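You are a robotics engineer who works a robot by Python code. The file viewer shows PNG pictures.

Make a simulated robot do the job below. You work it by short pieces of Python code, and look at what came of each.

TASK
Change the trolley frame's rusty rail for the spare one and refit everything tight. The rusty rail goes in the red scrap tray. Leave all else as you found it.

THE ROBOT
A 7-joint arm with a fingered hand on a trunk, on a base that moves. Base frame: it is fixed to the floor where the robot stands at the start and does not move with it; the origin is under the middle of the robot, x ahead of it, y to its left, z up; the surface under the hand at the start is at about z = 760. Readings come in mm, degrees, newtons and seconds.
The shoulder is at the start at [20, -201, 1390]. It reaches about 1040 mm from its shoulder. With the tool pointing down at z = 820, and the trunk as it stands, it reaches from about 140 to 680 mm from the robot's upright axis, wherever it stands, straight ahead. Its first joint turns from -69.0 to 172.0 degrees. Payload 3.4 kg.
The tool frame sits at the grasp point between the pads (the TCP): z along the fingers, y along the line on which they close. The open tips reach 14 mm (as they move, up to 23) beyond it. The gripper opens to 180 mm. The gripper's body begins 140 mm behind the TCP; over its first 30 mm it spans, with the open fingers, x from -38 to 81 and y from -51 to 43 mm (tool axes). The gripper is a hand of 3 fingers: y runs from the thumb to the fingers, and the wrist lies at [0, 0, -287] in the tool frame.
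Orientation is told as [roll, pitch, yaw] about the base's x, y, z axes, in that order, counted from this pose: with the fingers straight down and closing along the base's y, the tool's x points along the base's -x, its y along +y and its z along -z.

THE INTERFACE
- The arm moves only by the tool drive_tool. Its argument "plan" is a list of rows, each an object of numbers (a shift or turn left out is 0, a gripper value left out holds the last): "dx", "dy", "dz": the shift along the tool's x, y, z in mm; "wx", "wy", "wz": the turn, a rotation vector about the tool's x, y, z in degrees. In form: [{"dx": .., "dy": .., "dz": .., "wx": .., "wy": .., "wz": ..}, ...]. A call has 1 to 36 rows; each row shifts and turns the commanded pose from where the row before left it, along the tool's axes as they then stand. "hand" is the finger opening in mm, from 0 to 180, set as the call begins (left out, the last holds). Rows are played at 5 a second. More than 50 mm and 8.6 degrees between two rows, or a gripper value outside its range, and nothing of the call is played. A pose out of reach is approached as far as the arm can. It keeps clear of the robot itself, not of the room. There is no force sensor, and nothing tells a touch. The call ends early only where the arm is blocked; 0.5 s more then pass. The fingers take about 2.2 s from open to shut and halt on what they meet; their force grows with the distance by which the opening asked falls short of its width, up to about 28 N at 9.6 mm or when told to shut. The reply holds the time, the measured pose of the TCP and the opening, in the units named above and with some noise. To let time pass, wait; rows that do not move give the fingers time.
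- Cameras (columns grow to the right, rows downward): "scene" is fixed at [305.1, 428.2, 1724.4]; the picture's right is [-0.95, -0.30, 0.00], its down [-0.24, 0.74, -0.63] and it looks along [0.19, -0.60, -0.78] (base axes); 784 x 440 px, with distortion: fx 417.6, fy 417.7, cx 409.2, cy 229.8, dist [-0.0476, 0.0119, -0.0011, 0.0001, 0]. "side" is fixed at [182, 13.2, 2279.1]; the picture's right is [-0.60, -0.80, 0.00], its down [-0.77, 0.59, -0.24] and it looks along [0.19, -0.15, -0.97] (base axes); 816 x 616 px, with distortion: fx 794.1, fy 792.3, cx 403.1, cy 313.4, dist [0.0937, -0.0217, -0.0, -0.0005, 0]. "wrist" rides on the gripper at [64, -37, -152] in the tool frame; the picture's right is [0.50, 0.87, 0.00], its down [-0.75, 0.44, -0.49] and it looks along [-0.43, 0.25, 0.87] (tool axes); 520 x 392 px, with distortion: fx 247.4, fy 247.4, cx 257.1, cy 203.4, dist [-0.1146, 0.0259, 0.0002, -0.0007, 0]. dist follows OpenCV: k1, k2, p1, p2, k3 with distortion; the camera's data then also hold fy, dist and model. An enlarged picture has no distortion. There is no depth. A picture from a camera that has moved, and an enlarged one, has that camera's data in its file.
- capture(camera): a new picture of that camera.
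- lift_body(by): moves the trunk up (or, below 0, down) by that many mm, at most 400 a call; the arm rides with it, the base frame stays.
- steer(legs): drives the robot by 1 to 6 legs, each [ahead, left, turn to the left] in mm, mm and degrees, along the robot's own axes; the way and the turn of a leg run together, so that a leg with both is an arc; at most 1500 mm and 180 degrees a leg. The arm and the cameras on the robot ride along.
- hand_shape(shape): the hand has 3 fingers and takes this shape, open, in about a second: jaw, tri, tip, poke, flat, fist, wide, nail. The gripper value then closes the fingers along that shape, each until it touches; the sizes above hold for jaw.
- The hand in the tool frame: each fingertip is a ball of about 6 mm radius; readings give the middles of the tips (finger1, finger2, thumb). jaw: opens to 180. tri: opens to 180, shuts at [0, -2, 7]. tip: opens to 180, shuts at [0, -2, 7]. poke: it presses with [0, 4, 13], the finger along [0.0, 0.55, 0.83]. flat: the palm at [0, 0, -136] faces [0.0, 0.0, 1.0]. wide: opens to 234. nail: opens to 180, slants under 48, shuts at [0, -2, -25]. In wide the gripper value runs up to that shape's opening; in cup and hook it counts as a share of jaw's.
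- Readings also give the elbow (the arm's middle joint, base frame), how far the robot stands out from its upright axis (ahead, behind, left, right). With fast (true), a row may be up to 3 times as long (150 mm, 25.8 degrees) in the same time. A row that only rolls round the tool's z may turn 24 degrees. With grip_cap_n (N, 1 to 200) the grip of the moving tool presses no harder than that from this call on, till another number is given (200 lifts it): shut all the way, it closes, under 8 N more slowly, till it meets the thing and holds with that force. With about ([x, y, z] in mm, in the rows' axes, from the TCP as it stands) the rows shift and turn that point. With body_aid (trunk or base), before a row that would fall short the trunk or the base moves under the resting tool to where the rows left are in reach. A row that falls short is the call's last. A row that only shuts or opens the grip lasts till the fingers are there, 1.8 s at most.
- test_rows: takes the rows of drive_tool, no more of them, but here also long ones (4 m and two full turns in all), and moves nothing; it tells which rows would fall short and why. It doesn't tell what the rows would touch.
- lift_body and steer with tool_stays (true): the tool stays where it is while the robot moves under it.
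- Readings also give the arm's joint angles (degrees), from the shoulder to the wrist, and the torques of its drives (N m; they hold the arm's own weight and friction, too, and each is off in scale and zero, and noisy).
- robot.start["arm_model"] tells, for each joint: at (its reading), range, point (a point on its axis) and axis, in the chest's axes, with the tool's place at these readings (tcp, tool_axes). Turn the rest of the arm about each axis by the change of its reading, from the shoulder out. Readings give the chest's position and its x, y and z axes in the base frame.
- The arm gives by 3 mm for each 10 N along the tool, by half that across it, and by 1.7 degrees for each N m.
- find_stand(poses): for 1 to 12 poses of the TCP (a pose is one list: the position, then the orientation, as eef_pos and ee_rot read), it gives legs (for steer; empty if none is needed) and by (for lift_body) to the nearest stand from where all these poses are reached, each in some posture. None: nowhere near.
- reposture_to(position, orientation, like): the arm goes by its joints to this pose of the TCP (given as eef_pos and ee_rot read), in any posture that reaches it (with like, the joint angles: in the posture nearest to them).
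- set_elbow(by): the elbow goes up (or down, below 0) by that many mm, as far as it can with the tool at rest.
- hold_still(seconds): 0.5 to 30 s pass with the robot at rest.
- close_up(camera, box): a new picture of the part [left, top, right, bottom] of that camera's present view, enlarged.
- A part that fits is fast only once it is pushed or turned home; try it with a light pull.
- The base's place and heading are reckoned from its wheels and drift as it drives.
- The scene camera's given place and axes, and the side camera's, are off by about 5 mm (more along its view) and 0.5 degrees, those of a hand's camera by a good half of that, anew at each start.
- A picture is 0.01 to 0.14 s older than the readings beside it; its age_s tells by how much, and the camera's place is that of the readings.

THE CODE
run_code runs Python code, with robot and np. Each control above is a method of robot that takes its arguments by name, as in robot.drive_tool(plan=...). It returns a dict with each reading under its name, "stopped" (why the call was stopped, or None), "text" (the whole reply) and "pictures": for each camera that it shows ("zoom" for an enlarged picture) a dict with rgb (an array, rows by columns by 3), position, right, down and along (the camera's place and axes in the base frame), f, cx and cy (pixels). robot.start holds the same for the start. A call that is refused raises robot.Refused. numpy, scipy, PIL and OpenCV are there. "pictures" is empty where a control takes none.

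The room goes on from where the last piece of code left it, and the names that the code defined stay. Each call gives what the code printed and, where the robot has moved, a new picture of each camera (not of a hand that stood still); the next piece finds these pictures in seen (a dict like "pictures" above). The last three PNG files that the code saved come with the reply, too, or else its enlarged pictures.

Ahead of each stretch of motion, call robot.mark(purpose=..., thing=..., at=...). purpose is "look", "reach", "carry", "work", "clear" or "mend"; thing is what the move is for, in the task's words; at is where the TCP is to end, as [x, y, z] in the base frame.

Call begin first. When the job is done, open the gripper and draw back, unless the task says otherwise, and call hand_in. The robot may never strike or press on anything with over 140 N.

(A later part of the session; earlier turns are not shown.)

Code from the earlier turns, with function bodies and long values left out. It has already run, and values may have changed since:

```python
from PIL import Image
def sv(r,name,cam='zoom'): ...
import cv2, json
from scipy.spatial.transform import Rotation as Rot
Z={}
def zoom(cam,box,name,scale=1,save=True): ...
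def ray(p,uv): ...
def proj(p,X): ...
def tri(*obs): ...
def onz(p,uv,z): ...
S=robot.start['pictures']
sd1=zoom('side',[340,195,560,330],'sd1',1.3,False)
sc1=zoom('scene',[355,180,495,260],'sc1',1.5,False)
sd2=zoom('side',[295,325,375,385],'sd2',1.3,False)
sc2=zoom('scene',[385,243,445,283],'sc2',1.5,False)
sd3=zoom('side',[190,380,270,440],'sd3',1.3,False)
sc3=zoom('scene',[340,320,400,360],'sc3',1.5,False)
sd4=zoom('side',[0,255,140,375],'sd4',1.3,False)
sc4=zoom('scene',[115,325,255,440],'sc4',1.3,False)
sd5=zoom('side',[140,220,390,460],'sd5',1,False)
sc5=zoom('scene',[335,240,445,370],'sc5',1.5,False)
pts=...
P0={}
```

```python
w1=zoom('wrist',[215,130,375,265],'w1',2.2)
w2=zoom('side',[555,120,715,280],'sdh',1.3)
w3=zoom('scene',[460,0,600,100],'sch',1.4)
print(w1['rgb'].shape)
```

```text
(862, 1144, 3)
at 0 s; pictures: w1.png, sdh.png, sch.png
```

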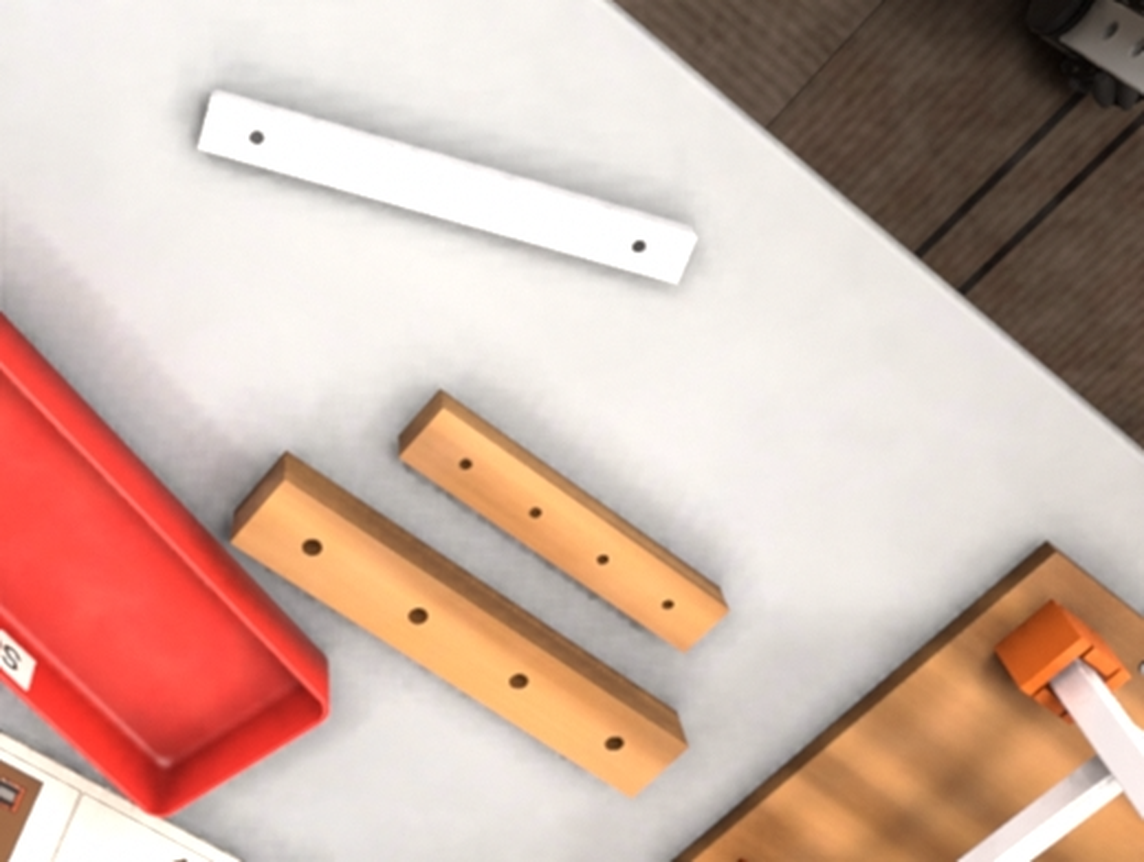

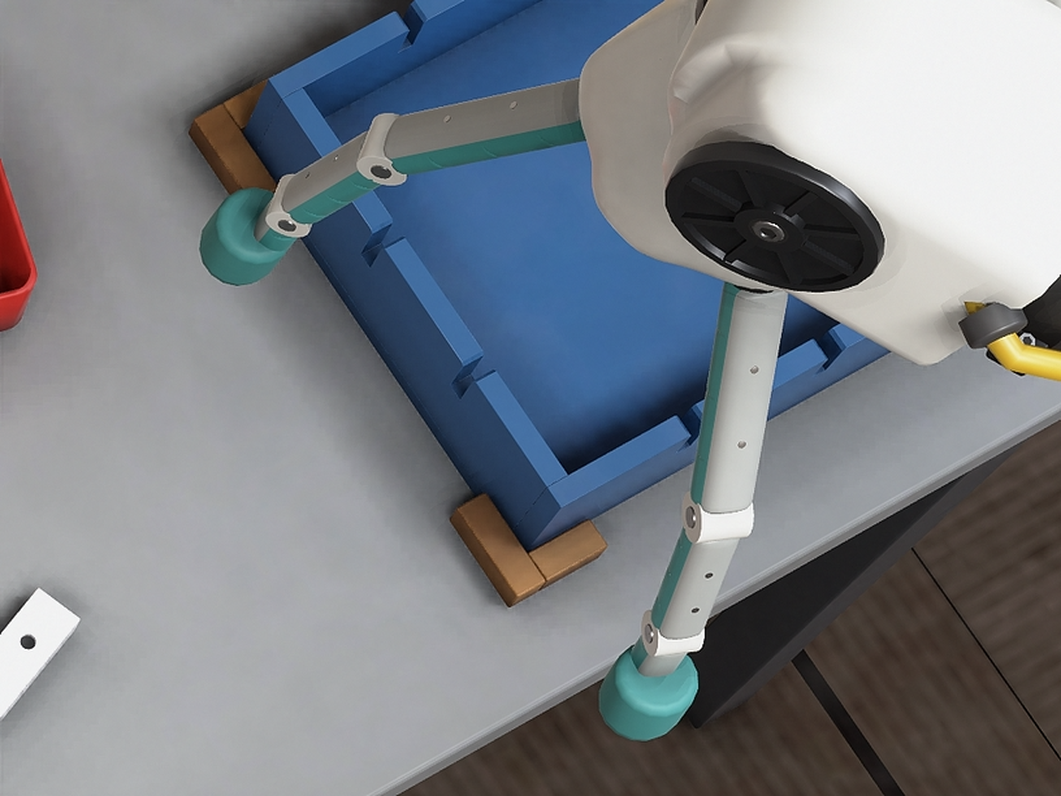

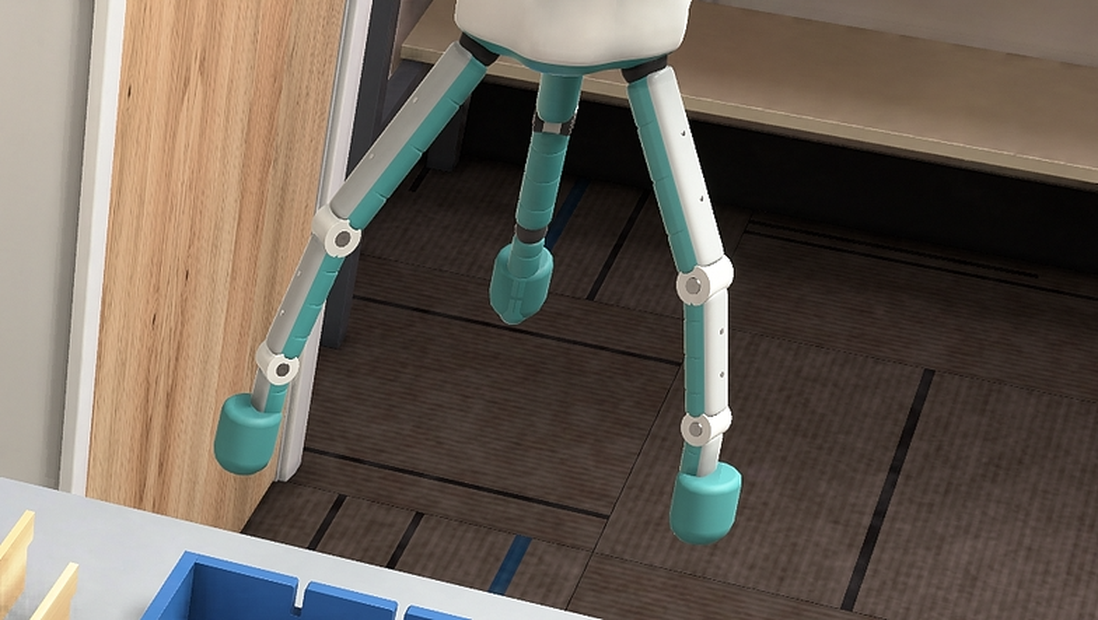

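```python
from scipy.optimize import least_squares
R0=np.diag([-1.,1,-1])
def Rof(rpy): return Rot.from_euler('xyz',rpy,degrees=True).as_matrix()@R0
def rpyof(R): return Rot.from_matrix(R@R0.T).as_euler('xyz',degrees=True)
OBS=[]  # (name,pic,uv)
for k,(a,ua,b,ub) in pts.items():
    if k in('red','spfoot','blkfoot'): continue
    OBS+= [(k,a,ua),(k,b,ub)]
for k,uv in {'sp1':(638.5,245.7),'sp2':(256.5,137),'sb1':(668,604.5),'sb2':(602.5,559.5),'sb3':(535,512.5),'sb4':(465.5,464),'cb1':(614,743),'cb2':(518.5,681),'cb3':(417.5,615.5),'cb4':(312,547)}.items(): OBS.append((k,w1,uv))
wc=Z['c']
for k,uv in {'ytop':(393,551),'scFL':(412,456),'bolt1':(408,103),'yhole':(350,441)}.items(): OBS.append((k,wc,uv))
OBS+=[('spfoot',sd1,(674,687)),('spfoot',sc1,(915,490)),('blkfoot',sd4,(906,337)),('blkfoot',sc4,(770,178))]
def camM(p): return np.array([p['right'],p['down'],p['along']]).T
def corr(p,c):
    q=dict(p); M=camM(p); q['position']=np.array(p['position'])+M@c[:3]
    M2=M@Rot.from_rotvec(np.radians(c[3:6])).as_matrix(); q['right'],q['down'],q['along']=M2.T; return q
names=sorted({o[0] for o in OBS})
def res(x):
    C={'side':x[0:6],'scene':x[6:12],'wrist':x[12:18]}; X=dict(zip(names,x[18:].reshape(-1,3)))
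    r=[]
    for k,p,uv in OBS: r+=list((proj(corr(p,C[p['cam']]),X[k])-uv)/1.2)
    r+=list(x[0:6]/[4,4,8,.4,.4,.4])+list(x[6:12]/[4,4,8,.4,.4,.4])+list(x[12:18]/[2,2,3,.25,.25,.25])
    for g in (['cb1','cb2','cb3','cb4'],['sb1','sb2','sb3','sb4'],['sp1','sp2'],['scR','scL','scFR','scFL'],['bolt1','bolt2','bolt3'],['hubR','hubL'],['blkc','blkc2','blkc3','yhole'],['spfoot','blkfoot']):
        z=np.array([X[k][2] for k in g]); r+=list((z-z.mean())/.4)
    return np.array(r)
x0=np.r_[np.zeros(18),np.concatenate([P0[k] for k in names])]
s=least_squares(res,x0,loss='soft_l1',f_scale=2); print(s.cost,s.x[:18].reshape(3,6))
P=dict(zip(names,s.x[18:].reshape(-1,3)))
for k in names: print(k,P[k])
CC={'side':s.x[0:6],'scene':s.x[6:12],'wrist':s.x[12:18]}
print(np.abs(res(s.x)).max())
zoom('wrist',[0,0,520,392],'a',2)
```

```text
8.390649078578925 [[ 3.02  0.03  2.25  0.1   0.06 -0.12]
 [-0.57  1.69 -3.13  0.01 -0.07  0.54]
 [-0.1   0.48 -0.04  0.3  -0.02 -0.01]]
blkc [890.18 201.1  829.52]
blkc2 [820.86 195.5  829.57]
blkc3 [873.79 390.74 829.5 ]
blkfoot [820.2  195.17 760.58]
bolt1 [445.74 -15.54 773.31]
bolt2 [684.49 -45.97 773.37]
bolt3 [461.57 103.41 773.43]
cb1 [ 601.72 -217.7   788.13]
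cb2 [ 593.91 -277.19  788.15]
cb3 [ 586.15 -336.98  788.2 ]
cb4 [ 578.33 -396.28  788.2 ]
gtop [843.03 334.81 985.46]
hubL [474.59 148.79 993.17]
hubR [447.13 -62.39 993.28]
sb1 [ 528.21 -238.36  780.37]
sb2 [ 523.06 -278.14  780.34]
sb3 [ 517.95 -317.89  780.32]
sb4 [ 512.6  -357.69  780.46]
scFL [683.01  95.35 974.71]
scFR [662.78 -63.86 974.73]
scL [484.5  120.99 975.  ]
scR [463.99 -38.31 974.69]
sp1 [ 395.51 -348.85  773.85]
sp2 [ 433.74 -504.39  773.95]
spfoot [ 381.02 -331.58  760.49]
yhole [851.01 250.4  829.66]
ytop [852.31 248.32 954.25]
1.971225252320039
at 0 s; pictures: a.png
```

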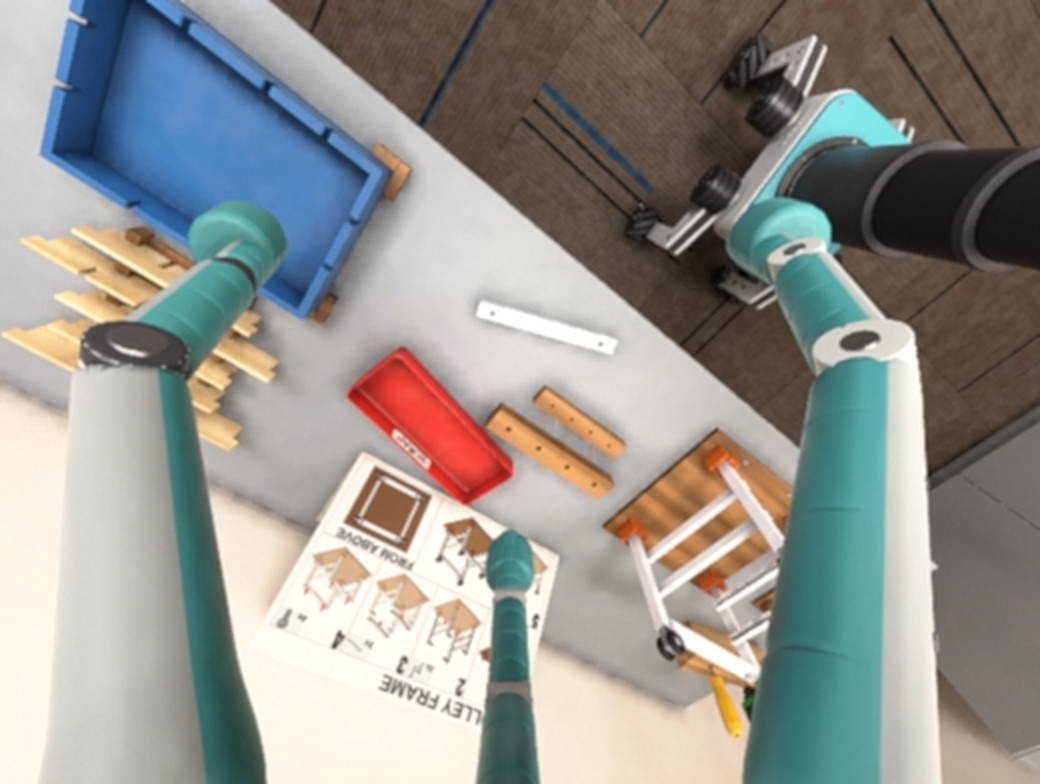

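```python
def C(p,cam=None): return corr(p,CC[cam or p['cam']])
U=(P['scL']-P['scR']+P['scFL']-P['scFR']);U[2]=0;U/=np.linalg.norm(U);V=np.array([U[1],-U[0],0]);O=(P['scL']+P['scR'])/2;O[2]=0
print('U',U,np.degrees(np.arctan2(U[0],U[1])),'O',O)
def loc(X): return np.array([(X-O)@U,(X-O)@V,X[2]])
sd=C(S['side'],'side');sc=C(S['scene'],'scene')
for n,uv in {'edgeL':(86,573),'edge2':(400,400),'edge3':(700,229),'backL':(0,237)}.items(): X=onz(sd,uv,760);print(n,X,loc(X))
for n,uv in {'t1':(390,162),'t2':(522,131),'t3':(535,178),'t4':(404,213)}.items(): X=onz(sd,uv,795);print(n,X,loc(X))
print('tray corner',tri((C(sd1),(318,140)),(C(sc1),(218,217))))
print('railend R',[loc(onz(C(sc2),uv,970)) for uv in[(438,349),(581,404)]], loc(tri((C(sc2),(581,404)),(C(sd2),(552,413)))[0]))
print('rail lower',tri((C(sc2),(581,457)),(C(sd2),(562,437))), tri((C(sc3),(611,503)),(C(sd3),(523,501))))
for k in ['hubR','hubL','scR','scL','scFL','ytop','gtop','yhole']: print(k,loc(P[k]))
print('spare',[onz(C(sd1),uv,774) for uv in [(637,650),(675,679),(977,313),(937,282)]])
print('caster body top R',[loc(tri((C(sd2),a),(C(sc2),b))[0]) for a,b in [((457,293),(472,253)),((601,208),(535,141))]])
print('caster body top L',[loc(tri((C(sd3),a),(C(sc3),b))[0]) for a,b in [((277,424),(405,420)),((423,341),(490,268))]])
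print('post top L',loc(tri((C(sd3),(396,551)),(C(sc3),(518,575)))[0]))
print('card', [tri((sd,a),(sc,b)) for a,b in [((223,87),(238,171)),((463,117),(376,158)),((287,212),(309,249))]])
print('base wheels', onz(sd,(448,462),60),onz(sd,(352,545),60),onz(sd,(450,531),250))
for nm,ps in {'all':[[852,248,930,0,0,0],[852,248,1050,0,0,0],[464,-38,1130,0,0,0],[484,121,1130,0,0,0],[600,-217,820,0,0,0],[415,-426,775,0,0,0],[670,-430,800,0,0,0]],
 'nodrv':[[464,-38,1130,0,0,0],[484,121,1130,0,0,0],[600,-217,820,0,0,0],[415,-426,775,0,0,0],[670,-430,800,0,0,0]]}.items():
    print(nm,robot.find_stand(poses=ps)['text'])
```

```text
U [0.13 0.99 0.  ] 7.288341073421936 O [474.24  41.34   0.  ]
edgeL [444.32 515.88 760.  ] [466.9  -89.88 760.  ]
edge2 [ 352.78 -114.82  760.  ] [-170.3  -100.67  760.  ]
edge3 [ 267.99 -802.19  760.  ] [-862.88  -97.57  760.  ]
backL [1088.81  317.96  760.  ] [352.35 574.51 760.  ]
t1 [ 746.87 -386.43  795.  ] [-389.73  324.7   795.  ]
t2 [ 639.43 -640.92  795.  ] [-655.79  250.41  795.  ]
t3 [ 543.87 -597.22  795.  ] [-624.56  150.07  795.  ]
t4 [ 642.58 -343.05  795.  ] [-359.93  215.74  795.  ]
tray corner (array([ 646.01, -349.93,  798.42]), [0.33, 0.33])
railend R [array([-101.11,    9.96,  970.  ]), array([-100.95,  -10.77,  970.  ])] [-100.76  -10.39  970.31]
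rail lower (array([450.75, -57.13, 958.02]), [0.12, 0.12]) (array([476.92, 143.36, 956.23]), [0.12, 0.12])
hubR [-106.33  -13.73  993.28]
hubL [106.63 -13.28 993.17]
scR [-80.31  -0.07 974.69]
scL [ 80.31   0.07 975.  ]
scFL [ 80.06 200.23 974.71]
ytop [253.27 348.75 954.25]
gtop [337.88 328.58 985.46]
yhole [255.17 347.2  829.66]
spare [array([ 400.54, -326.28,  774.  ]), array([ 381.85, -331.05,  774.  ]), array([ 428.75, -527.3 ,  774.  ]), array([ 449.16, -522.69,  774.  ])]
caster body top R [array([ -96.95,    2.68, 1001.4 ]), array([-117.68,    3.51,  999.43])]
caster body top L [array([ 117.58,    3.51, 1000.11]), array([  97.68,    3.66, 1000.12])]
post top L [116.95  -8.69 966.16]
card [(array([ 953.75, -179.21, 1010.  ]), [0.93, 0.93]), (array([ 743.32, -571.4 ,  777.95]), [0.53, 0.53]), (array([ 798.18, -162.33,  762.66]), [1.52, 1.52])]
base wheels [ 216.89 -175.22   60.  ] [200.22 161.75  60.  ] [ 80.46 -61.55 250.  ]
all legs: [[225.0, 225.0, 0.0], [0.0, 0.0, 15.0]]
by: -200.0
nodrv legs: [[150.0, -75.0, 0.0]]
by: 0.0
at 0 s; pictures: scene, wrist, side
```

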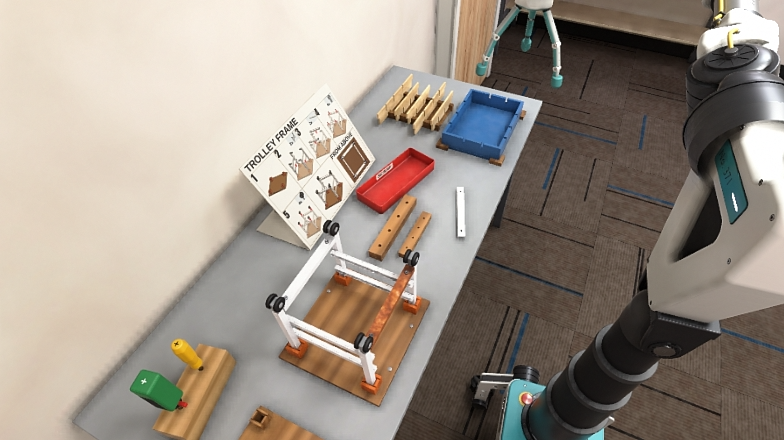

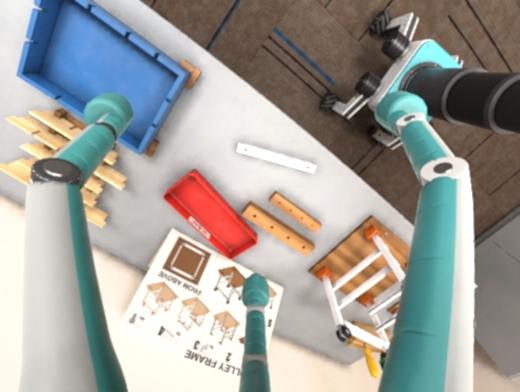

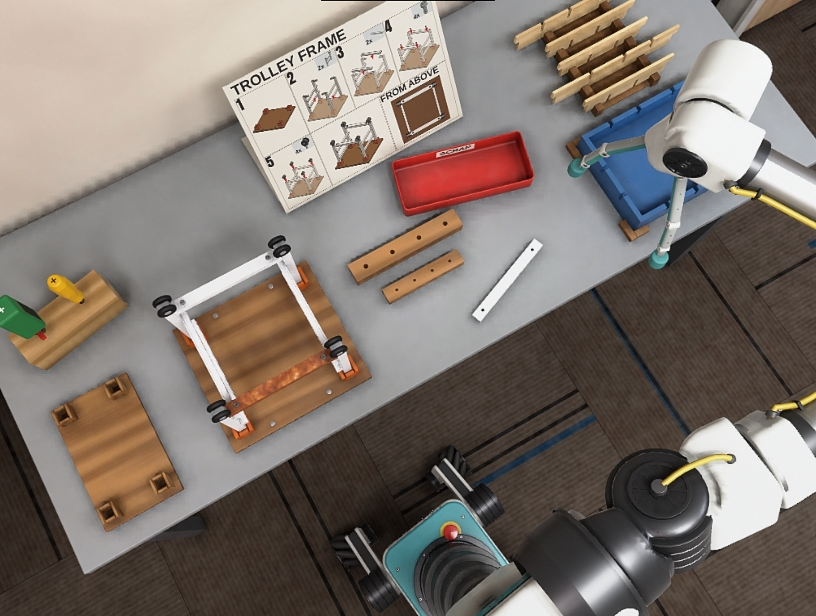

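```python
AM=robot.start['arm_model']
q0=np.array(AM['at']);PT=np.array(AM['point']);AX=np.array(AM['axis']);AX/=np.linalg.norm(AX,axis=1)[:,None];RG=np.array(AM['range'])
TA=np.array(AM['tool_axes']).T
def fk(q,allp=False):
    R=np.eye(3);t=np.zeros(3);ps=[];ax=[]
    for i in range(7):
        ps.append(R@PT[i]+t);ax.append(R@AX[i])
        Ri=Rot.from_rotvec(AX[i]*np.radians(q[i]-q0[i])).as_matrix()
        t=t+R@(PT[i]-Ri@PT[i]);R=R@Ri
    if allp: return R@np.array(AM['tcp'])+t,R@TA,np.array(ps),np.array(ax)
    return R@np.array(AM['tcp'])+t,R@TA
def Rz(a): return Rot.from_euler('z',a,degrees=True).as_matrix()
def ik(pos,stand,zc,qs=q0,yaw=None):
    Rb=Rz(stand[2]);p=Rb.T@(np.array(pos,float)-[stand[0],stand[1],zc])-[2.4,-8,0]
    def f(q):
        t,R=fk(q);r=list(t-p)+list(300*(R[:,2]-[0,0,-1]))
        if yaw is not None: r+=list(300*(R[:,1]-Rb.T@Rz(yaw)@[0,1,0]))
        return np.r_[r,0.01*(q-qs)]
    s=least_squares(f,np.clip(qs,RG[:,0]+4,RG[:,1]-4),bounds=(RG[:,0]+3,RG[:,1]-3))
    return s.x,np.linalg.norm(s.fun[:-7])
T={'drv':[852,248,925],'drvup':[852,248,1020],'scR':[464,-38,1120],'scL':[484,121,1120],'casL':[488,150,993],'casR':[460,-67,993],'cb':[602,-218,815],'sb':[528,-238,925],'spare':[415,-426,772],'tray':[650,-470,785]}
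for stand,zc in [((170,230,0),1390),((180,180,15),1390),((170,130,25),1390),((190,200,5),1350)]:
    print(stand,zc)
    for k,p in T.items():
        q,e=ik(p,stand,zc);print('  ',k,q.round(0),round(e,1),'elbow',(Rz(stand[2])@fk(q,True)[2][3]+[stand[0],stand[1],zc]).round(0))
zoom('side',[60,400,560,616],'a',1.3)
```

```text
(170, 230, 0) 1390
   drv [ 71.   4. -83.  55.  71. -83. -65.] 0.0 elbow [ 554.   43. 1267.]
   drvup [-63. 144.  49. 114.  94. -42. -94.] 179.1 elbow [ 488. -168. 1522.]
   scR [ 143.   68. -144.  141.  108.  -76. -169.] 64.7 elbow [ 308. -310. 1510.]
   scL [ 152.   10. -144.  141.  136.  -34.   20.] 38.4 elbow [ 394.   -7. 1716.]
   casL [  43.   37.  -67.  141.   61. -112. -121.] 20.6 elbow [ 419. -171. 1163.]
   casR [  -1.   54.  -11.  141.   63. -112. -169.] 45.3 elbow [ 216. -272. 1163.]
   cb [ 36.  70. -71. 103.  65. -63. -65.] 0.0 elbow [ 291. -315. 1273.]
   sb [ 41.  90. -72. 123.  72. -64. -65.] 0.0 elbow [ 217. -347. 1376.]
   spare [ 27.  89. -84.  93.  84. -33. -65.] 0.0 elbow [ 210. -346. 1359.]
   tray [ 48.  52. -66.  33.  86. -64. -65.] 0.0 elbow [ 393. -247. 1230.]
(180, 180, 15) 1390
   drv [ 67.  22. -80.  72.  70. -85. -65.] 0.0 elbow [ 608.  -22. 1255.]
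   drvup [-63. 144.  45. 108. 100. -46. -93.] 106.2 elbow [ 591. -123. 1521.]
   scR [ 147.   82. -144.  141.  112.  -89. -169.] 113.2 elbow [ 406. -350. 1442.]
   scL [ 160.   -5. -144.  141.  161.  -29.   18.] 64.8 elbow [ 386.   90. 1741.]
   casL [  41.   40.  -65.  141.   64. -112. -169.] 46.7 elbow [ 514. -163. 1163.]
   casR [ 115.   91. -144.  141.   80.  -74. -169.] 96.0 elbow [ 367. -368. 1375.]
   cb [ 30.  87. -80. 116.  60. -48. -65.] 0.0 elbow [ 376. -363. 1353.]
   sb [ 45. 107. -92. 135.  64. -50. -65.] 0.0 elbow [ 287. -380. 1451.]
   spare [  46.  100. -126.  103.   61.  -12.  -65.] 0.0 elbow [ 305. -382. 1410.]
   tray [ 27.  81. -73.  68. 100. -46. -65.] 0.0 elbow [ 394. -350. 1317.]
(170, 130, 25) 1390
   drv [ 66.  28. -77.  74.  70. -85. -65.] 0.0 elbow [ 630.  -40. 1256.]
   drvup [-63. 144.  42. 102. 105. -48. -92.] 76.1 elbow [ 627.  -98. 1519.]
   scR [ 147.   82. -144.  141.  114.  -90. -169.] 130.0 elbow [ 483. -354. 1440.]
   scL [ 150.   16. -144.  141.  136.  -41. -169.] 67.9 elbow [ 494.  -26. 1705.]
   casL [  39.   41.  -63.  141.   63. -112. -169.] 43.7 elbow [ 555. -158. 1163.]
   casR [ 114.   93. -144.  141.   81.  -74. -169.] 114.8 elbow [ 440. -382. 1370.]
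   cb [ 30.  93. -89. 121.  53. -40. -65.] 0.0 elbow [ 437. -384. 1385.]
   sb [  51.  114. -105.  140.   55.  -47.  -65.] 0.0 elbow [ 327. -410. 1468.]
   spare [  52.  104. -144.  100.   -7.   -1.  -71.] 9.2 elbow [ 359. -410. 1421.]
   tray [ 27.  91. -87.  80. 109. -32. -65.] 0.0 elbow [ 444. -379. 1369.]
(190, 200, 5) 1350
   drv [ 71.  12. -81.  69.  72. -88. -65.] 0.0 elbow [ 593.   -8. 1235.]
   drvup [ 78.  14. -78.  74.  77. -95. -65.] 0.0 elbow [ 604.  -18. 1281.]
   scR [ 153.   67. -144.  141.  120.  -82. -169.] 89.4 elbow [ 354. -325. 1493.]
   scL [ 163.    2. -144.  141.  161.  -33.   19.] 36.0 elbow [ 359.   30. 1714.]
   casL [  53.   35.  -70.  141.   75. -112. -169.] 46.9 elbow [ 515. -163. 1164.]
   casR [   3.   61.   -8.  141.   79. -112. -169.] 87.6 elbow [ 295. -321. 1165.]
   cb [ 35.  81. -73. 116.  65. -61. -65.] 0.0 elbow [ 317. -359. 1287.]
   sb [ 45. 101. -78. 134.  72. -62. -65.] 0.0 elbow [ 235. -374. 1388.]
   spare [ 35. 100. -99. 106.  76. -27. -65.] 0.0 elbow [ 235. -375. 1379.]
   tray [ 37.  74. -66.  67.  88. -59. -65.] 0.0 elbow [ 349. -342. 1253.]
at 0 s; pictures: a.png
```

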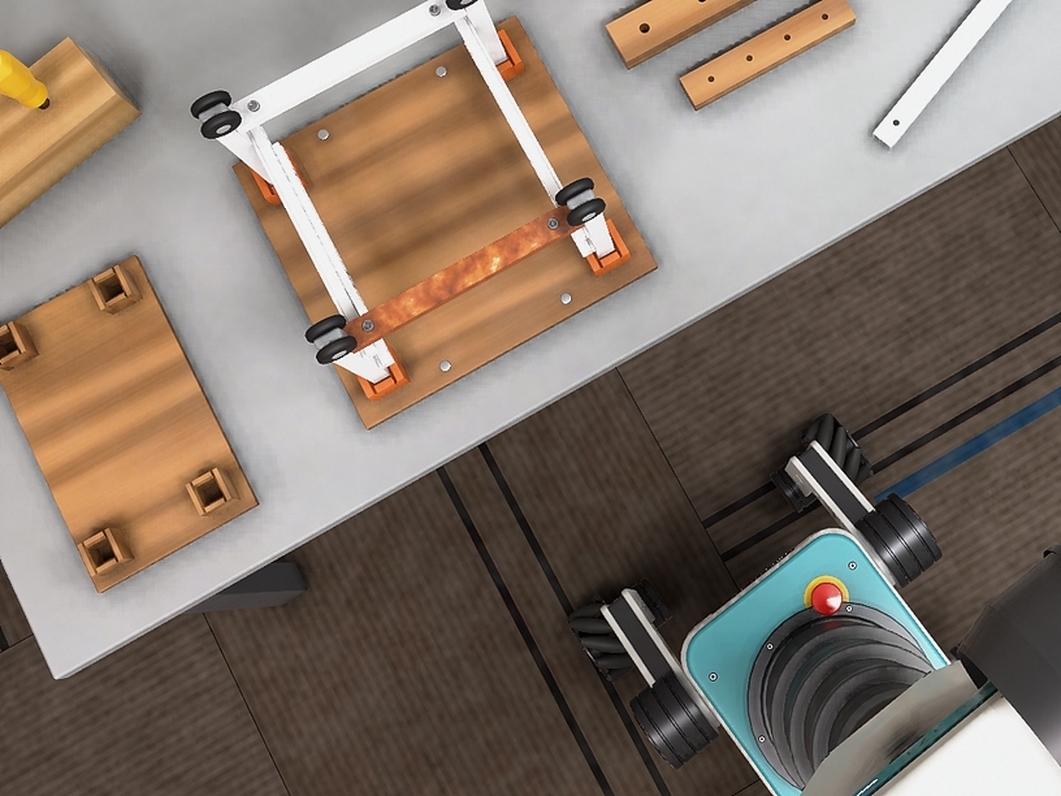

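```python
for a in [2,5,10,20,30,50,90,110,125,135,141,144]:
    q=q0.copy();q[3]=a;t,R,ps,ax=fk(q,True);print(a,round(np.linalg.norm(ps[5]-ps[1]),1),end='; ')
print()
print('leg',onz(C(Z['a']),(303,577),0),loc(onz(C(Z['a']),(303,577),0)))
def best(pos,stand,zc):
    out=[]
    for qs in (q0,np.array([60,40,-70,90,70,-85,0.]),np.array([70,70,-60,130,80,-100,0.])):
        q,e=ik(pos,stand,zc,qs);out.append((e,q))
    return min(out,key=lambda a:round(a[0],0))
for stand,zc in [((150,300,0),1390),((130,250,5),1390),((100,250,15),1390),((170,330,-7),1390),((160,350,0),1350)]:
    print(stand,zc)
    sh=Rz(stand[2])@[21,-200,0]+[stand[0],stand[1],zc]
    for k,p in T.items():
        e,q=best(p,stand,zc);print('  ',k,round(np.linalg.norm(np.array(p)+[0,0,287]-sh)),q.round(0),round(e,1),'elbow',(Rz(stand[2])@fk(q,True)[2][3]+[stand[0],stand[1],zc]).round(0))
```

```text
2 745.1; 5 747.9; 10 751.5; 20 754.4; 30 751.5; 50 728.7; 90 618.2; 110 533.8; 125 459.7; 135 405.9; 141 372.1; 144 354.8; 
leg [491.98 452.84   0.  ] [410.43 -34.61   0.  ]
(150, 300, 0) 1390
   drv 719 [ 71.   9. -82.  55.  72. -83. -65.] 0.0 elbow [ 533.   76. 1268.]
   drvup 702 [ 77.  13. -79.  63.  75. -91. -65.] 0.0 elbow [ 542.   53. 1310.]
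   scR 324 [ 147.   86. -144.  141.   99.  -90. -156.] 35.3 elbow [ 214. -275. 1416.]
   scL 314 [ 142.   39. -144.  141.  114.  -55. -165.] 40.0 elbow [ 377. -121. 1623.]
   casL 339 [  34.   45.  -54.  141.   61. -112. -120.] 20.2 elbow [ 346. -148. 1163.]
   casR 351 [ 120.   92. -144.  141.   73.  -76. -102.] 14.3 elbow [ 187. -278. 1375.]
   cb 608 [ 38.  70. -69.  92.  72. -62. -65.] 0.0 elbow [ 276. -244. 1276.]
   sb 523 [ 42.  90. -71. 112.  78. -64. -65.] 0.0 elbow [ 199. -277. 1376.]
   spare 668 [ 26.  83. -77.  76.  99. -40. -65.] 0.0 elbow [ 209. -271. 1329.]
   tray 810 [ 53.  49. -71.  20.  90. -60. -96.] 41.9 elbow [ 396. -162. 1234.]
(130, 250, 5) 1390
   drv 733 [ 72.   7. -82.  47.  73. -81. -65.] 0.0 elbow [ 533.   77. 1275.]
   drvup 716 [ 78.  11. -79.  57.  75. -90. -65.] 0.0 elbow [ 544.   49. 1315.]
   scR 310 [ 145.   81. -144.  141.  102.  -86. -169.] 45.6 elbow [ 264. -310. 1444.]
   scL 323 [ 143.   34. -144.  141.  115.  -50. -152.] 32.9 elbow [ 400. -118. 1641.]
   casL 352 [  36.   43.  -57.  141.   61. -112.  -80.] 10.6 elbow [ 378. -167. 1163.]
   casR 334 [ -10.   53.    2.  141.   62. -112. -136.] 24.4 elbow [ 184. -251. 1163.]
   cb 587 [ 36.  73. -70.  97.  70. -61. -65.] 0.0 elbow [ 290. -290. 1286.]
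   sb 495 [ 42.  92. -73. 118.  76. -61. -65.] 0.0 elbow [ 215. -323. 1390.]
   spare 632 [ 26.  89. -84.  86.  94. -32. -65.] 0.0 elbow [ 220. -321. 1358.]
   tray 779 [ 50.  50. -67.  20.  90. -62. -85.] 18.3 elbow [ 403. -198. 1231.]
(100, 250, 15) 1390
   drv 727 [ 71.  19. -79.  51.  73. -82. -65.] 0.0 elbow [ 535.   69. 1274.]
   drvup 710 [ 76.  23. -76.  60.  75. -90. -65.] 0.0 elbow [ 545.   45. 1313.]
   scR 309 [  -7.  144.  -18.  141.  127.  -38. -164.] 39.1 elbow [ 292. -138. 1693.]
   scL 318 [ 142.   53. -144.  141.  108.  -64. -162.] 38.5 elbow [ 412. -170. 1572.]
   casL 346 [  26.   49.  -43.  141.   61. -112.  -97.] 15.2 elbow [ 374. -164. 1163.]
   casR 334 [ 125.  106. -144.  141.   72.  -85. -141.] 26.8 elbow [ 207. -308. 1321.]
   cb 589 [ 33.  82. -73.  97.  76. -51. -65.] 0.0 elbow [ 316. -282. 1330.]
   sb 499 [ 44. 102. -82. 117.  80. -53. -65.] 0.0 elbow [ 238. -309. 1431.]
   spare 638 [ 26.  93. -94.  84. 111. -24. -65.] 0.0 elbow [ 272. -302. 1380.]
   tray 783 [ 40.  58. -55.  20.  90. -62. -85.] 21.5 elbow [ 403. -192. 1232.]
(170, 330, -7) 1390
   drv 718 [ 71.   5. -83.  55.  71. -83. -65.] 0.0 elbow [ 527.   88. 1267.]
   drvup 701 [ 77.   8. -80.  63.  75. -91. -65.] 0.0 elbow [ 535.   65. 1309.]
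   scR 342 [ 145.   82. -144.  141.   98.  -85. -129.] 22.9 elbow [ 183. -246. 1440.]
   scL 318 [ 143.   37. -144.  141.  114.  -52. -160.] 36.9 elbow [ 352. -101. 1632.]
   casL 340 [  35.   44.  -56.  141.   61. -112. -116.] 19.3 elbow [ 319. -133. 1163.]
   casR 370 [ 40.  88. -63. 141.  71. -77. -66.] 0.5 elbow [ 157. -249. 1371.]
   cb 627 [ 42.  64. -69.  87.  71. -66. -65.] 0.0 elbow [ 265. -210. 1254.]
   sb 545 [ 43.  82. -67. 108.  77. -69. -65.] 0.0 elbow [ 183. -246. 1344.]
   spare 692 [ 29.  75. -69.  67.  93. -49. -65.] 0.0 elbow [ 191. -234. 1289.]
   tray 833 [ 57.  44. -77.  20.  90. -58. -99.] 59.6 elbow [ 387. -138. 1237.]
(160, 350, 0) 1350
   drv 692 [ 71.  19. -79.  67.  72. -87. -65.] 0.0 elbow [ 536.   64. 1239.]
   drvup 679 [ 78.  20. -76.  72.  76. -95. -65.] 0.0 elbow [ 544.   52. 1283.]
   scR 345 [ -0. 144. -16. 141. 127. -44. -71.] 13.6 elbow [ 209.  -74. 1659.]
   scL 310 [ 150.   53. -144.  141.  117.  -68. -167.] 42.7 elbow [ 324. -138. 1553.]
   casL 315 [  36.   53.  -45.  141.   74. -112. -168.] 41.0 elbow [ 345. -135. 1163.]
   casR 360 [ 136.  107. -144.  141.   76.  -94.  -80.] 8.4 elbow [ 130. -216. 1267.]
   cb 612 [ 40.  75. -68.  92.  77. -64. -65.] 0.0 elbow [ 269. -208. 1265.]
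   sb 539 [ 46.  94. -70. 109.  85. -66. -65.] 0.0 elbow [ 188. -228. 1360.]
   spare 686 [ 29.  85. -76.  69. 107. -45. -65.] 0.0 elbow [ 216. -223. 1303.]
   tray 826 [ 55.  53. -71.  20.  90. -62. -99.] 53.4 elbow [ 397. -130. 1215.]
at 0 s; pictures: none, as the robot has not moved
```

```python
cur={'p':np.array(robot.start['eef_pos'],float),'R':Rof(robot.start['ee_rot'])}
def row(p,R,p2,R2):
    d=R.T@(p2-p);w=np.degrees(Rot.from_matrix(R.T@R2).as_rotvec())
    return dict(zip(['dx','dy','dz','wx','wy','wz'],[round(float(a),3) for a in np.r_[d,w]]))
def test(*wps):
    p,R=cur['p'],cur['R'];rows=[]
    for w in wps:
        p2=np.array(w[:3],float);R2=Rof([0,0,w[3]] if len(w)==4 else w[3:]);rows.append(row(p,R,p2,R2));p,R=p2,R2
    return robot.test_rows(plan=rows)['text']
for w in [(852,248,925,0),(852,-200,925,0),(900,-200,925,0),(1000,-200,925,0),(800,-200,780,0),(650,-470,785,0),(300,-200,1120,0)]:
    print(w,test((w[0],w[1],1200,0),w));print('   ',robot.find_stand(poses=[list(w[:3])+[0,0,w[3]]])['text'].replace('\n',' '))
o,d=ray(sc,(665,350));t=-(o[:2]@d[:2])/(d[:2]@d[:2]);print(o+t*d)
```

```text
(852, 248, 925, 0) would fall short: row 1, 2 (row 1: the arm is stretched; short by 234.0 mm and 0.0 degrees; no clear posture reaches the last pose from here; it does with the base 212.0 mm ahead and 212.0 to the left; with body_aid the robot looks for a place from which the rows are in reach)
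fingertips at the last pose, as now bent (base frame): [[767.0, 298.0, 918.0], [933.0, 298.0, 918.0], [851.0, 154.0, 919.0]]
    legs: [[300.0, 150.0, 0.0]] by: -200.0
(852, -200, 925, 0) would fall short: row 1, 2 (row 1: the arm is stretched; short by 100.0 mm and 0.0 degrees; the last pose is in reach with the trunk moved by -450.0 mm; with body_aid the robot looks for a place from which the rows are in reach)
fingertips at the last pose, as now bent (base frame): [[768.0, -150.0, 919.0], [934.0, -150.0, 919.0], [851.0, -294.0, 919.0]]
    legs: [[225.0, 0.0, 0.0]] by: -100.0
(900, -200, 925, 0) would fall short: row 1, 2 (row 1: the arm is stretched; short by 155.0 mm and 0.0 degrees; no clear posture reaches the last pose from here; it does with the base 200.0 mm ahead and 0.0 to the left; with body_aid the robot looks for a place from which the rows are in reach)
fingertips at the last pose, as now bent (base frame): [[816.0, -150.0, 919.0], [982.0, -150.0, 919.0], [899.0, -294.0, 919.0]]
    legs: [[300.0, 75.0, 0.0]] by: -100.0
(1000, -200, 925, 0) would fall short: row 1, 2 (row 1: the arm is stretched; short by 268.0 mm and 0.0 degrees; no clear posture reaches the last pose from here; it does with the base 300.0 mm ahead and 0.0 to the left; with body_aid the robot looks for a place from which the rows are in reach)
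fingertips at the last pose, as now bent (base frame): [[916.0, -150.0, 919.0], [1082.0, -150.0, 919.0], [999.0, -294.0, 919.0]]
    legs: [[300.0, 0.0, 0.0], [0.0, 0.0, 15.0]] by: -300.0
(800, -200, 780, 0) would fall short: row 1, 2 (row 1: the arm is stretched; short by 37.0 mm and 0.0 degrees; the last pose is in reach with the trunk moved by -350.0 mm; with body_aid the robot looks for a place from which the rows are in reach)
fingertips at the last pose, as now bent (base frame): [[716.0, -151.0, 774.0], [882.0, -150.0, 774.0], [799.0, -294.0, 774.0]]
    legs: [[225.0, 0.0, 0.0]] by: -100.0
(650, -470, 785, 0) every row is in reach
fingertips at the last pose, as now bent (base frame): [[566.0, -421.0, 780.0], [732.0, -420.0, 780.0], [649.0, -565.0, 780.0]]
    legs: [[150.0, -75.0, 0.0]] by: 0.0
(300, -200, 1120, 0) would fall short: row 1, 2 (row 1: joint 2, 4 at its end (1 is at the shoulder); short by 142.0 mm and 0.0 degrees; another posture of the arm reaches the last pose; with body_aid the robot looks for a place from which the rows are in reach)
fingertips at the last pose, as now bent (base frame): [[216.0, -150.0, 1114.0], [382.0, -150.0, 1114.0], [299.0, -294.0, 1114.0]]
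    legs: [] by: 0.0
[ -30.66   25.31 1037.2 ]
at 0 s; pictures: scene, wrist, side
```

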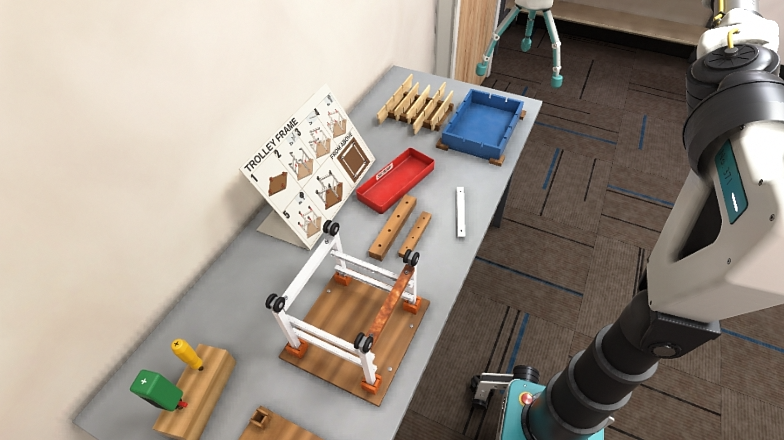

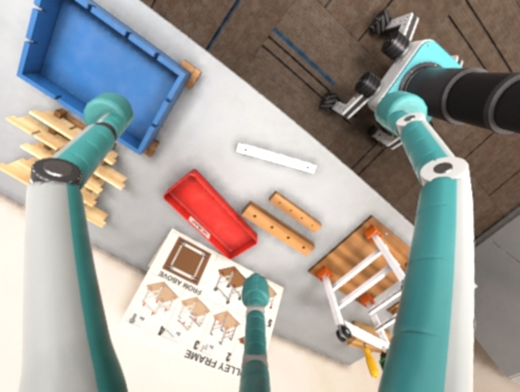

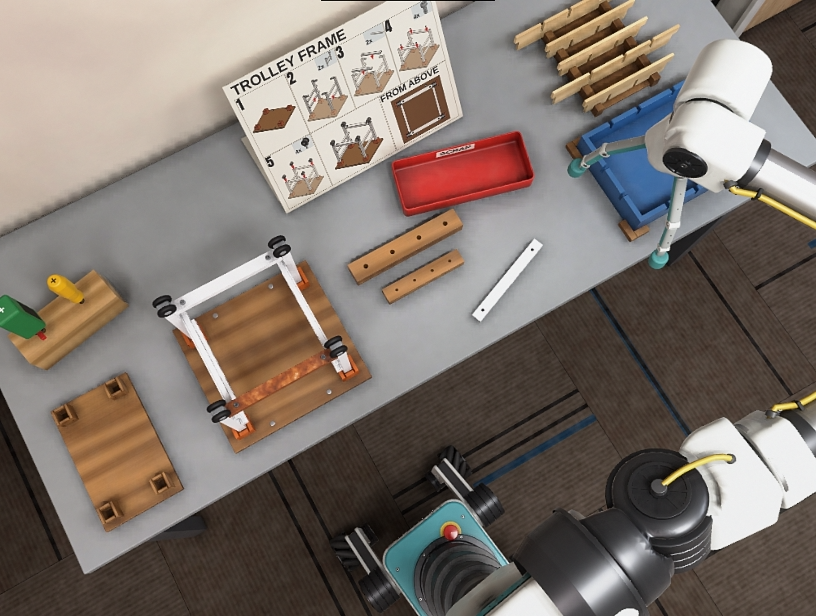

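```python
from scipy.spatial.transform import Slerp
def meas(n=6):
    ps=[];rs=[];tq=[];js=[];ft=[]
    for i in range(n):
        r=robot.capture(camera='scene')
        if 'eef_pos' not in r: return None
        ps.append(r['eef_pos']);rs.append(Rof(r['ee_rot']));tq.append(r['joint torques']);js.append(r['joint angles']);ft.append(r['fingertips'])
    return np.mean(ps,0),Rot.from_matrix(rs).mean().as_matrix(),np.mean(tq,0),np.mean(js,0),np.mean(ft,0),np.std(ps,0)
r=robot.capture(camera='scene');print(r.keys(),r['text'])
def toR(o):
    if o is None: return None
    o=np.asarray(o,float)
    return Rof([0,0,float(o)]) if o.ndim==0 else (Rof(o) if o.ndim==1 else o)
def path(wps,ori=None,step=45,blend=40,ease=True,last=None,rotspan=(0,1),wstep=8):
    """smooth rows through the waypoints, from the commanded pose"""
    pts=[cur['p']]+[np.array(w,float) for w in wps];dense=[pts[0]]
    for i in range(1,len(pts)-1):
        a,b,c=pts[i-1],pts[i],pts[i+1];la,lc=np.linalg.norm(b-a),np.linalg.norm(c-b)
        bl=blend[i-1] if hasattr(blend,'__len__') else blend
        A=b+(a-b)/la*min(bl,la/2);Cc=b+(c-b)/lc*min(bl,lc/2)
        dense+=[(1-t)**2*A+2*t*(1-t)*b+t*t*Cc for t in np.linspace(0,1,15)]
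    dense.append(pts[-1]);dense=np.array(dense)
    s=np.r_[0,np.cumsum(np.linalg.norm(np.diff(dense,axis=0),axis=1))];L=s[-1]
    R2=cur['R'] if ori is None else toR(ori);rv=Rot.from_matrix(cur['R'].T@R2).as_rotvec();ang=np.degrees(np.linalg.norm(rv))
    n=1
    while True:
        w=np.minimum(1,np.minimum((np.arange(n)+1)/2.5,(n-np.arange(n))/3.5)) if ease else np.ones(n)
        f=np.cumsum(w)/w.sum();g=np.clip((f-rotspan[0])/(rotspan[1]-rotspan[0]),0,1)
        if np.diff(np.r_[0,f]).max()*L<=step and np.diff(np.r_[0,g]).max()*ang<=wstep: break
        n+=1
    out=[]
    for a,b in zip(f,g):
        p=np.array([np.interp(a*L,s,dense[:,k]) for k in range(3)]) if L>1e-6 else pts[-1]
        out.append((p,cur['R']@Rot.from_rotvec(rv*b).as_matrix()))
    return out
def mkrows(poses):
    p,R=cur['p'],cur['R'];rows=[]
    for p2,R2 in poses: rows.append(row(p,R,p2,R2));p,R=p2,R2
    return rows
LOG=[]
def show(r):
    print('t',r['time'],'pos',np.array(r['eef_pos']),'d',np.array(r['eef_pos'])-cur['p'],'rot',r['ee_rot'],'w',r['gripper_width'],'stop',r['stopped'])
    print('   q',r['joint angles'],'tq',r['joint torques'],'chest',r['chest position'])
def play(poses,check=True,quiet=False,**kw):
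    global last
    for i in range(0,len(poses),36):
        rows=mkrows(poses[i:i+36])
        if check:
            t=robot.test_rows(plan=rows)['text']
            if 'every row is in reach' not in t: raise Exception(t)
        last=r=robot.drive_tool(plan=rows,**kw);cur['p'],cur['R']=poses[i:i+36][-1];LOG.append({k:v for k,v in r.items() if k!='pictures'})
        if not quiet: show(r)
        if r['stopped']: print(r['text']);raise Exception('stopped')
    return r
def go(wps,ori=None,hand=None,cap=None,quiet=False,**kw):
    k={}
    if hand is not None:k['hand']=hand
    if cap is not None:k['grip_cap_n']=cap
    return play(path(wps,ori,**kw),quiet=quiet,**k)
def grip(w,cap=None):
    global last
    k={'grip_cap_n':cap} if cap else {}
    last=r=robot.drive_tool(plan=[{}],hand=w,**k);show(r);print('   tips',r['fingertips']);return r
def W(u,v,z): return O+U*u+V*v+np.array([0,0,z])
def mark(purpose,thing,at): robot.mark(purpose=purpose,thing=thing,at=[round(float(a),1) for a in at])
YAW=-7.3
mark('reach','caster over the right end of the rusty rail',W(-107.5,0,995))
r=go([W(-130,-10,1130),W(-107.5,0,1050)],YAW,hand=56,blend=80)
print(r['text'])
```

```text
dict_keys(['stopped', 'text', 'taken', 'pictures']) taken
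t 4.5 pos [ 459.8  -63.4 1049.3] d [-0.8   1.89 -0.7 ] rot [0.1, 0.0, -6.9] w 55.7 stop None
   q [73.7, 36.8, -80.6, 125.0, 78.6, -97.2, 3.4] tq [14.1, 1.04, 9.51, 1.78, -1.04, -0.1, 0.02] chest [3.5, -4.0, 1387.1]
time: 4.5
eef_pos: [459.8, -63.4, 1049.3]
ee_rot: [0.1, 0.0, -6.9]
gripper_width: 55.7
shape: jaw
fingertips: [[29.9, 16.9, 8.2], [-29.7, 17.2, 6.7], [0.2, -34.3, 5.9]]
joint angles: [73.7, 36.8, -80.6, 125.0, 78.6, -97.2, 3.4]
joint torques: [14.1, 1.04, 9.51, 1.78, -1.04, -0.1, 0.02]
elbow: [335.1, -406.1, 1301.5]
joints allow a turn about the tool's z of: [170.0, -170.0]
trunk travel left (down, up): [-496.0, 47.0]
robot x, y, heading: [-0.5, -0.7, -0.3]
stands out: [534.0, 256.0, 239.0, 482.0]
chest position: [3.5, -4.0, 1387.1]
chest axes: [[1.0, 0.0, -0.0042], [0.0, 1.0, 0.0035], [0.0042, -0.0035, 1.0]]
at 4 s; pictures: scene, wrist, side
```

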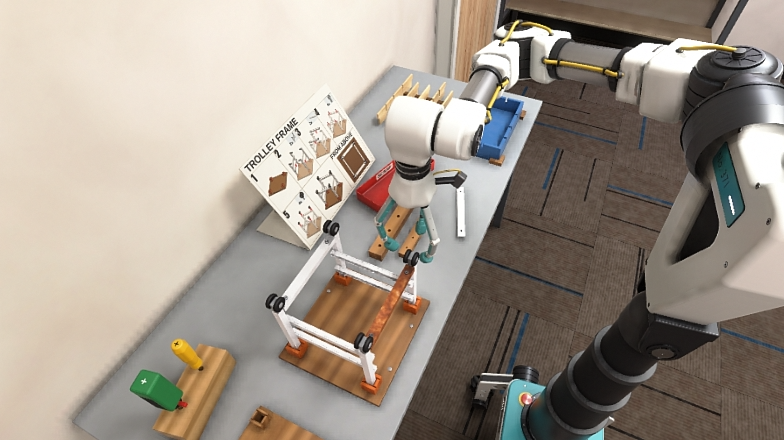

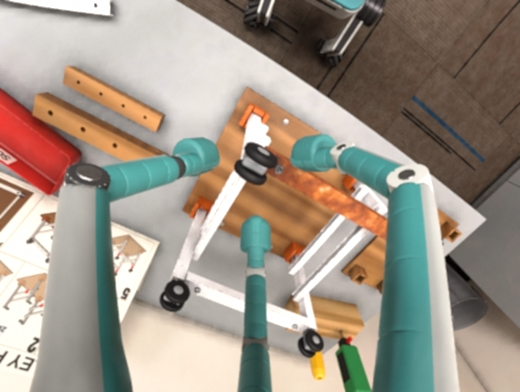

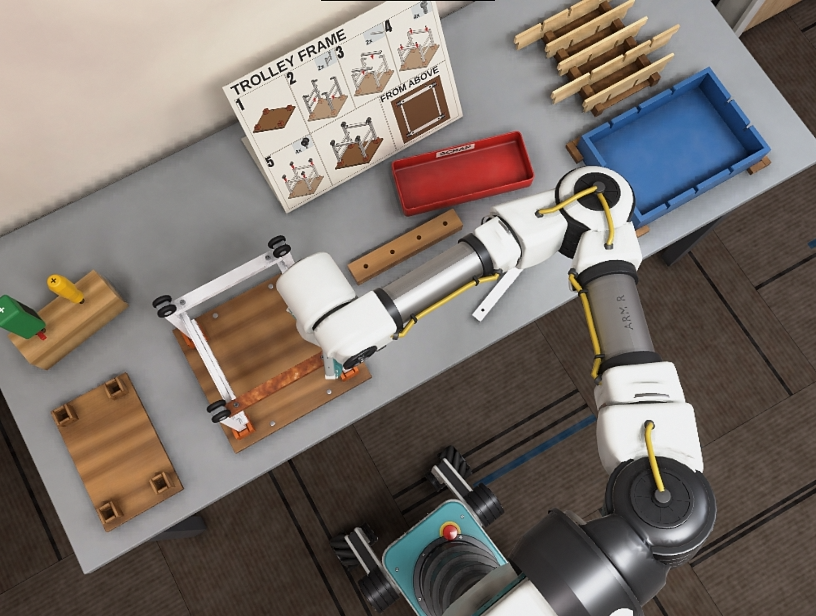

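```python
ps=[];Ms=[]
for i in range(8):
    p=robot.capture(camera='wrist')['pictures']['wrist'];ps.append(p['position']);Ms.append(camM(p))
print(np.array(ps));print(np.degrees((Rot.from_matrix(Ms[0]).inv()*Rot.from_matrix(Ms)).as_rotvec()))
p=r['pictures']['wrist'];Rm=Rof(r['ee_rot']);print(Rm.T@(p['position']-r['eef_pos']),np.array2string(Rm.T@camM(p),precision=4))
p=S['wrist'];print(R0.T@(p['position']-robot.start['eef_pos']),np.array2string(R0.T@camM(p),precision=4))
w2=zoom('wrist',[170,110,350,265],'w2',2.2)
w3=zoom('wrist',[20,0,200,180],'w3',2.2)
w4=zoom('wrist',[160,170,400,392],'w4',2.2)
```

```text
[[ 389.6  -92.  1201.7]
 [ 389.6  -92.  1201.7]
 [ 389.6  -92.  1201.7]
 [ 389.6  -92.  1201.7]
 [ 389.6  -92.  1201.7]
 [ 389.6  -92.  1201.7]
 [ 389.6  -92.  1201.7]
 [ 389.6  -92.  1201.7]]
[[0. 0. 0.]
 [0. 0. 0.]
 [0. 0. 0.]
 [0. 0. 0.]
 [0. 0. 0.]
 [0. 0. 0.]
 [0. 0. 0.]
 [0. 0. 0.]]
Traceback (most recent call last):
  File "code15", line 6, in <module>
    p=r['pictures']['wrist'];Rm=Rof(r['ee_rot']);print(Rm.T@(p['position']-r['eef_pos']),np.array2string(Rm.T@camM(p),precision=4))
      ~~~~~~~~~~~~~^^^^^^^^^
KeyError: 'wrist'
at 4 s; pictures: none, as the robot has not moved
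```

```python
p=robot.capture(camera='wrist')['pictures']['wrist'];Rm=Rof(r['ee_rot']);print(Rm.T@(p['position']-r['eef_pos']),np.array2string(Rm.T@camM(p),precision=4))
p=S['wrist'];print(R0.T@(p['position']-robot.start['eef_pos']),np.array2string(R0.T@camM(p),precision=4))
w2=zoom('wrist',[170,110,350,265],'w2',2.2)
w3=zoom('wrist',[20,0,200,180],'w3',2.2)
w4=zoom('wrist',[160,170,400,392],'w4',2.2)
print(w2['position'],w4['position'])
```

```text
[  66.26  -36.56 -152.46] [[ 0.4999 -0.7523 -0.4294]
 [ 0.8661  0.436   0.2444]
 [ 0.0033 -0.494   0.8694]]
[  64.5  -35.3 -152. ] [[ 0.5012 -0.7537 -0.4252]
 [ 0.8653  0.4365  0.2463]
 [-0.0001 -0.4913  0.871 ]]
[ 389.6  -92.  1201.7] [ 389.6  -92.  1201.7]
at 4 s; pictures: w2.png, w3.png, w4.png
```

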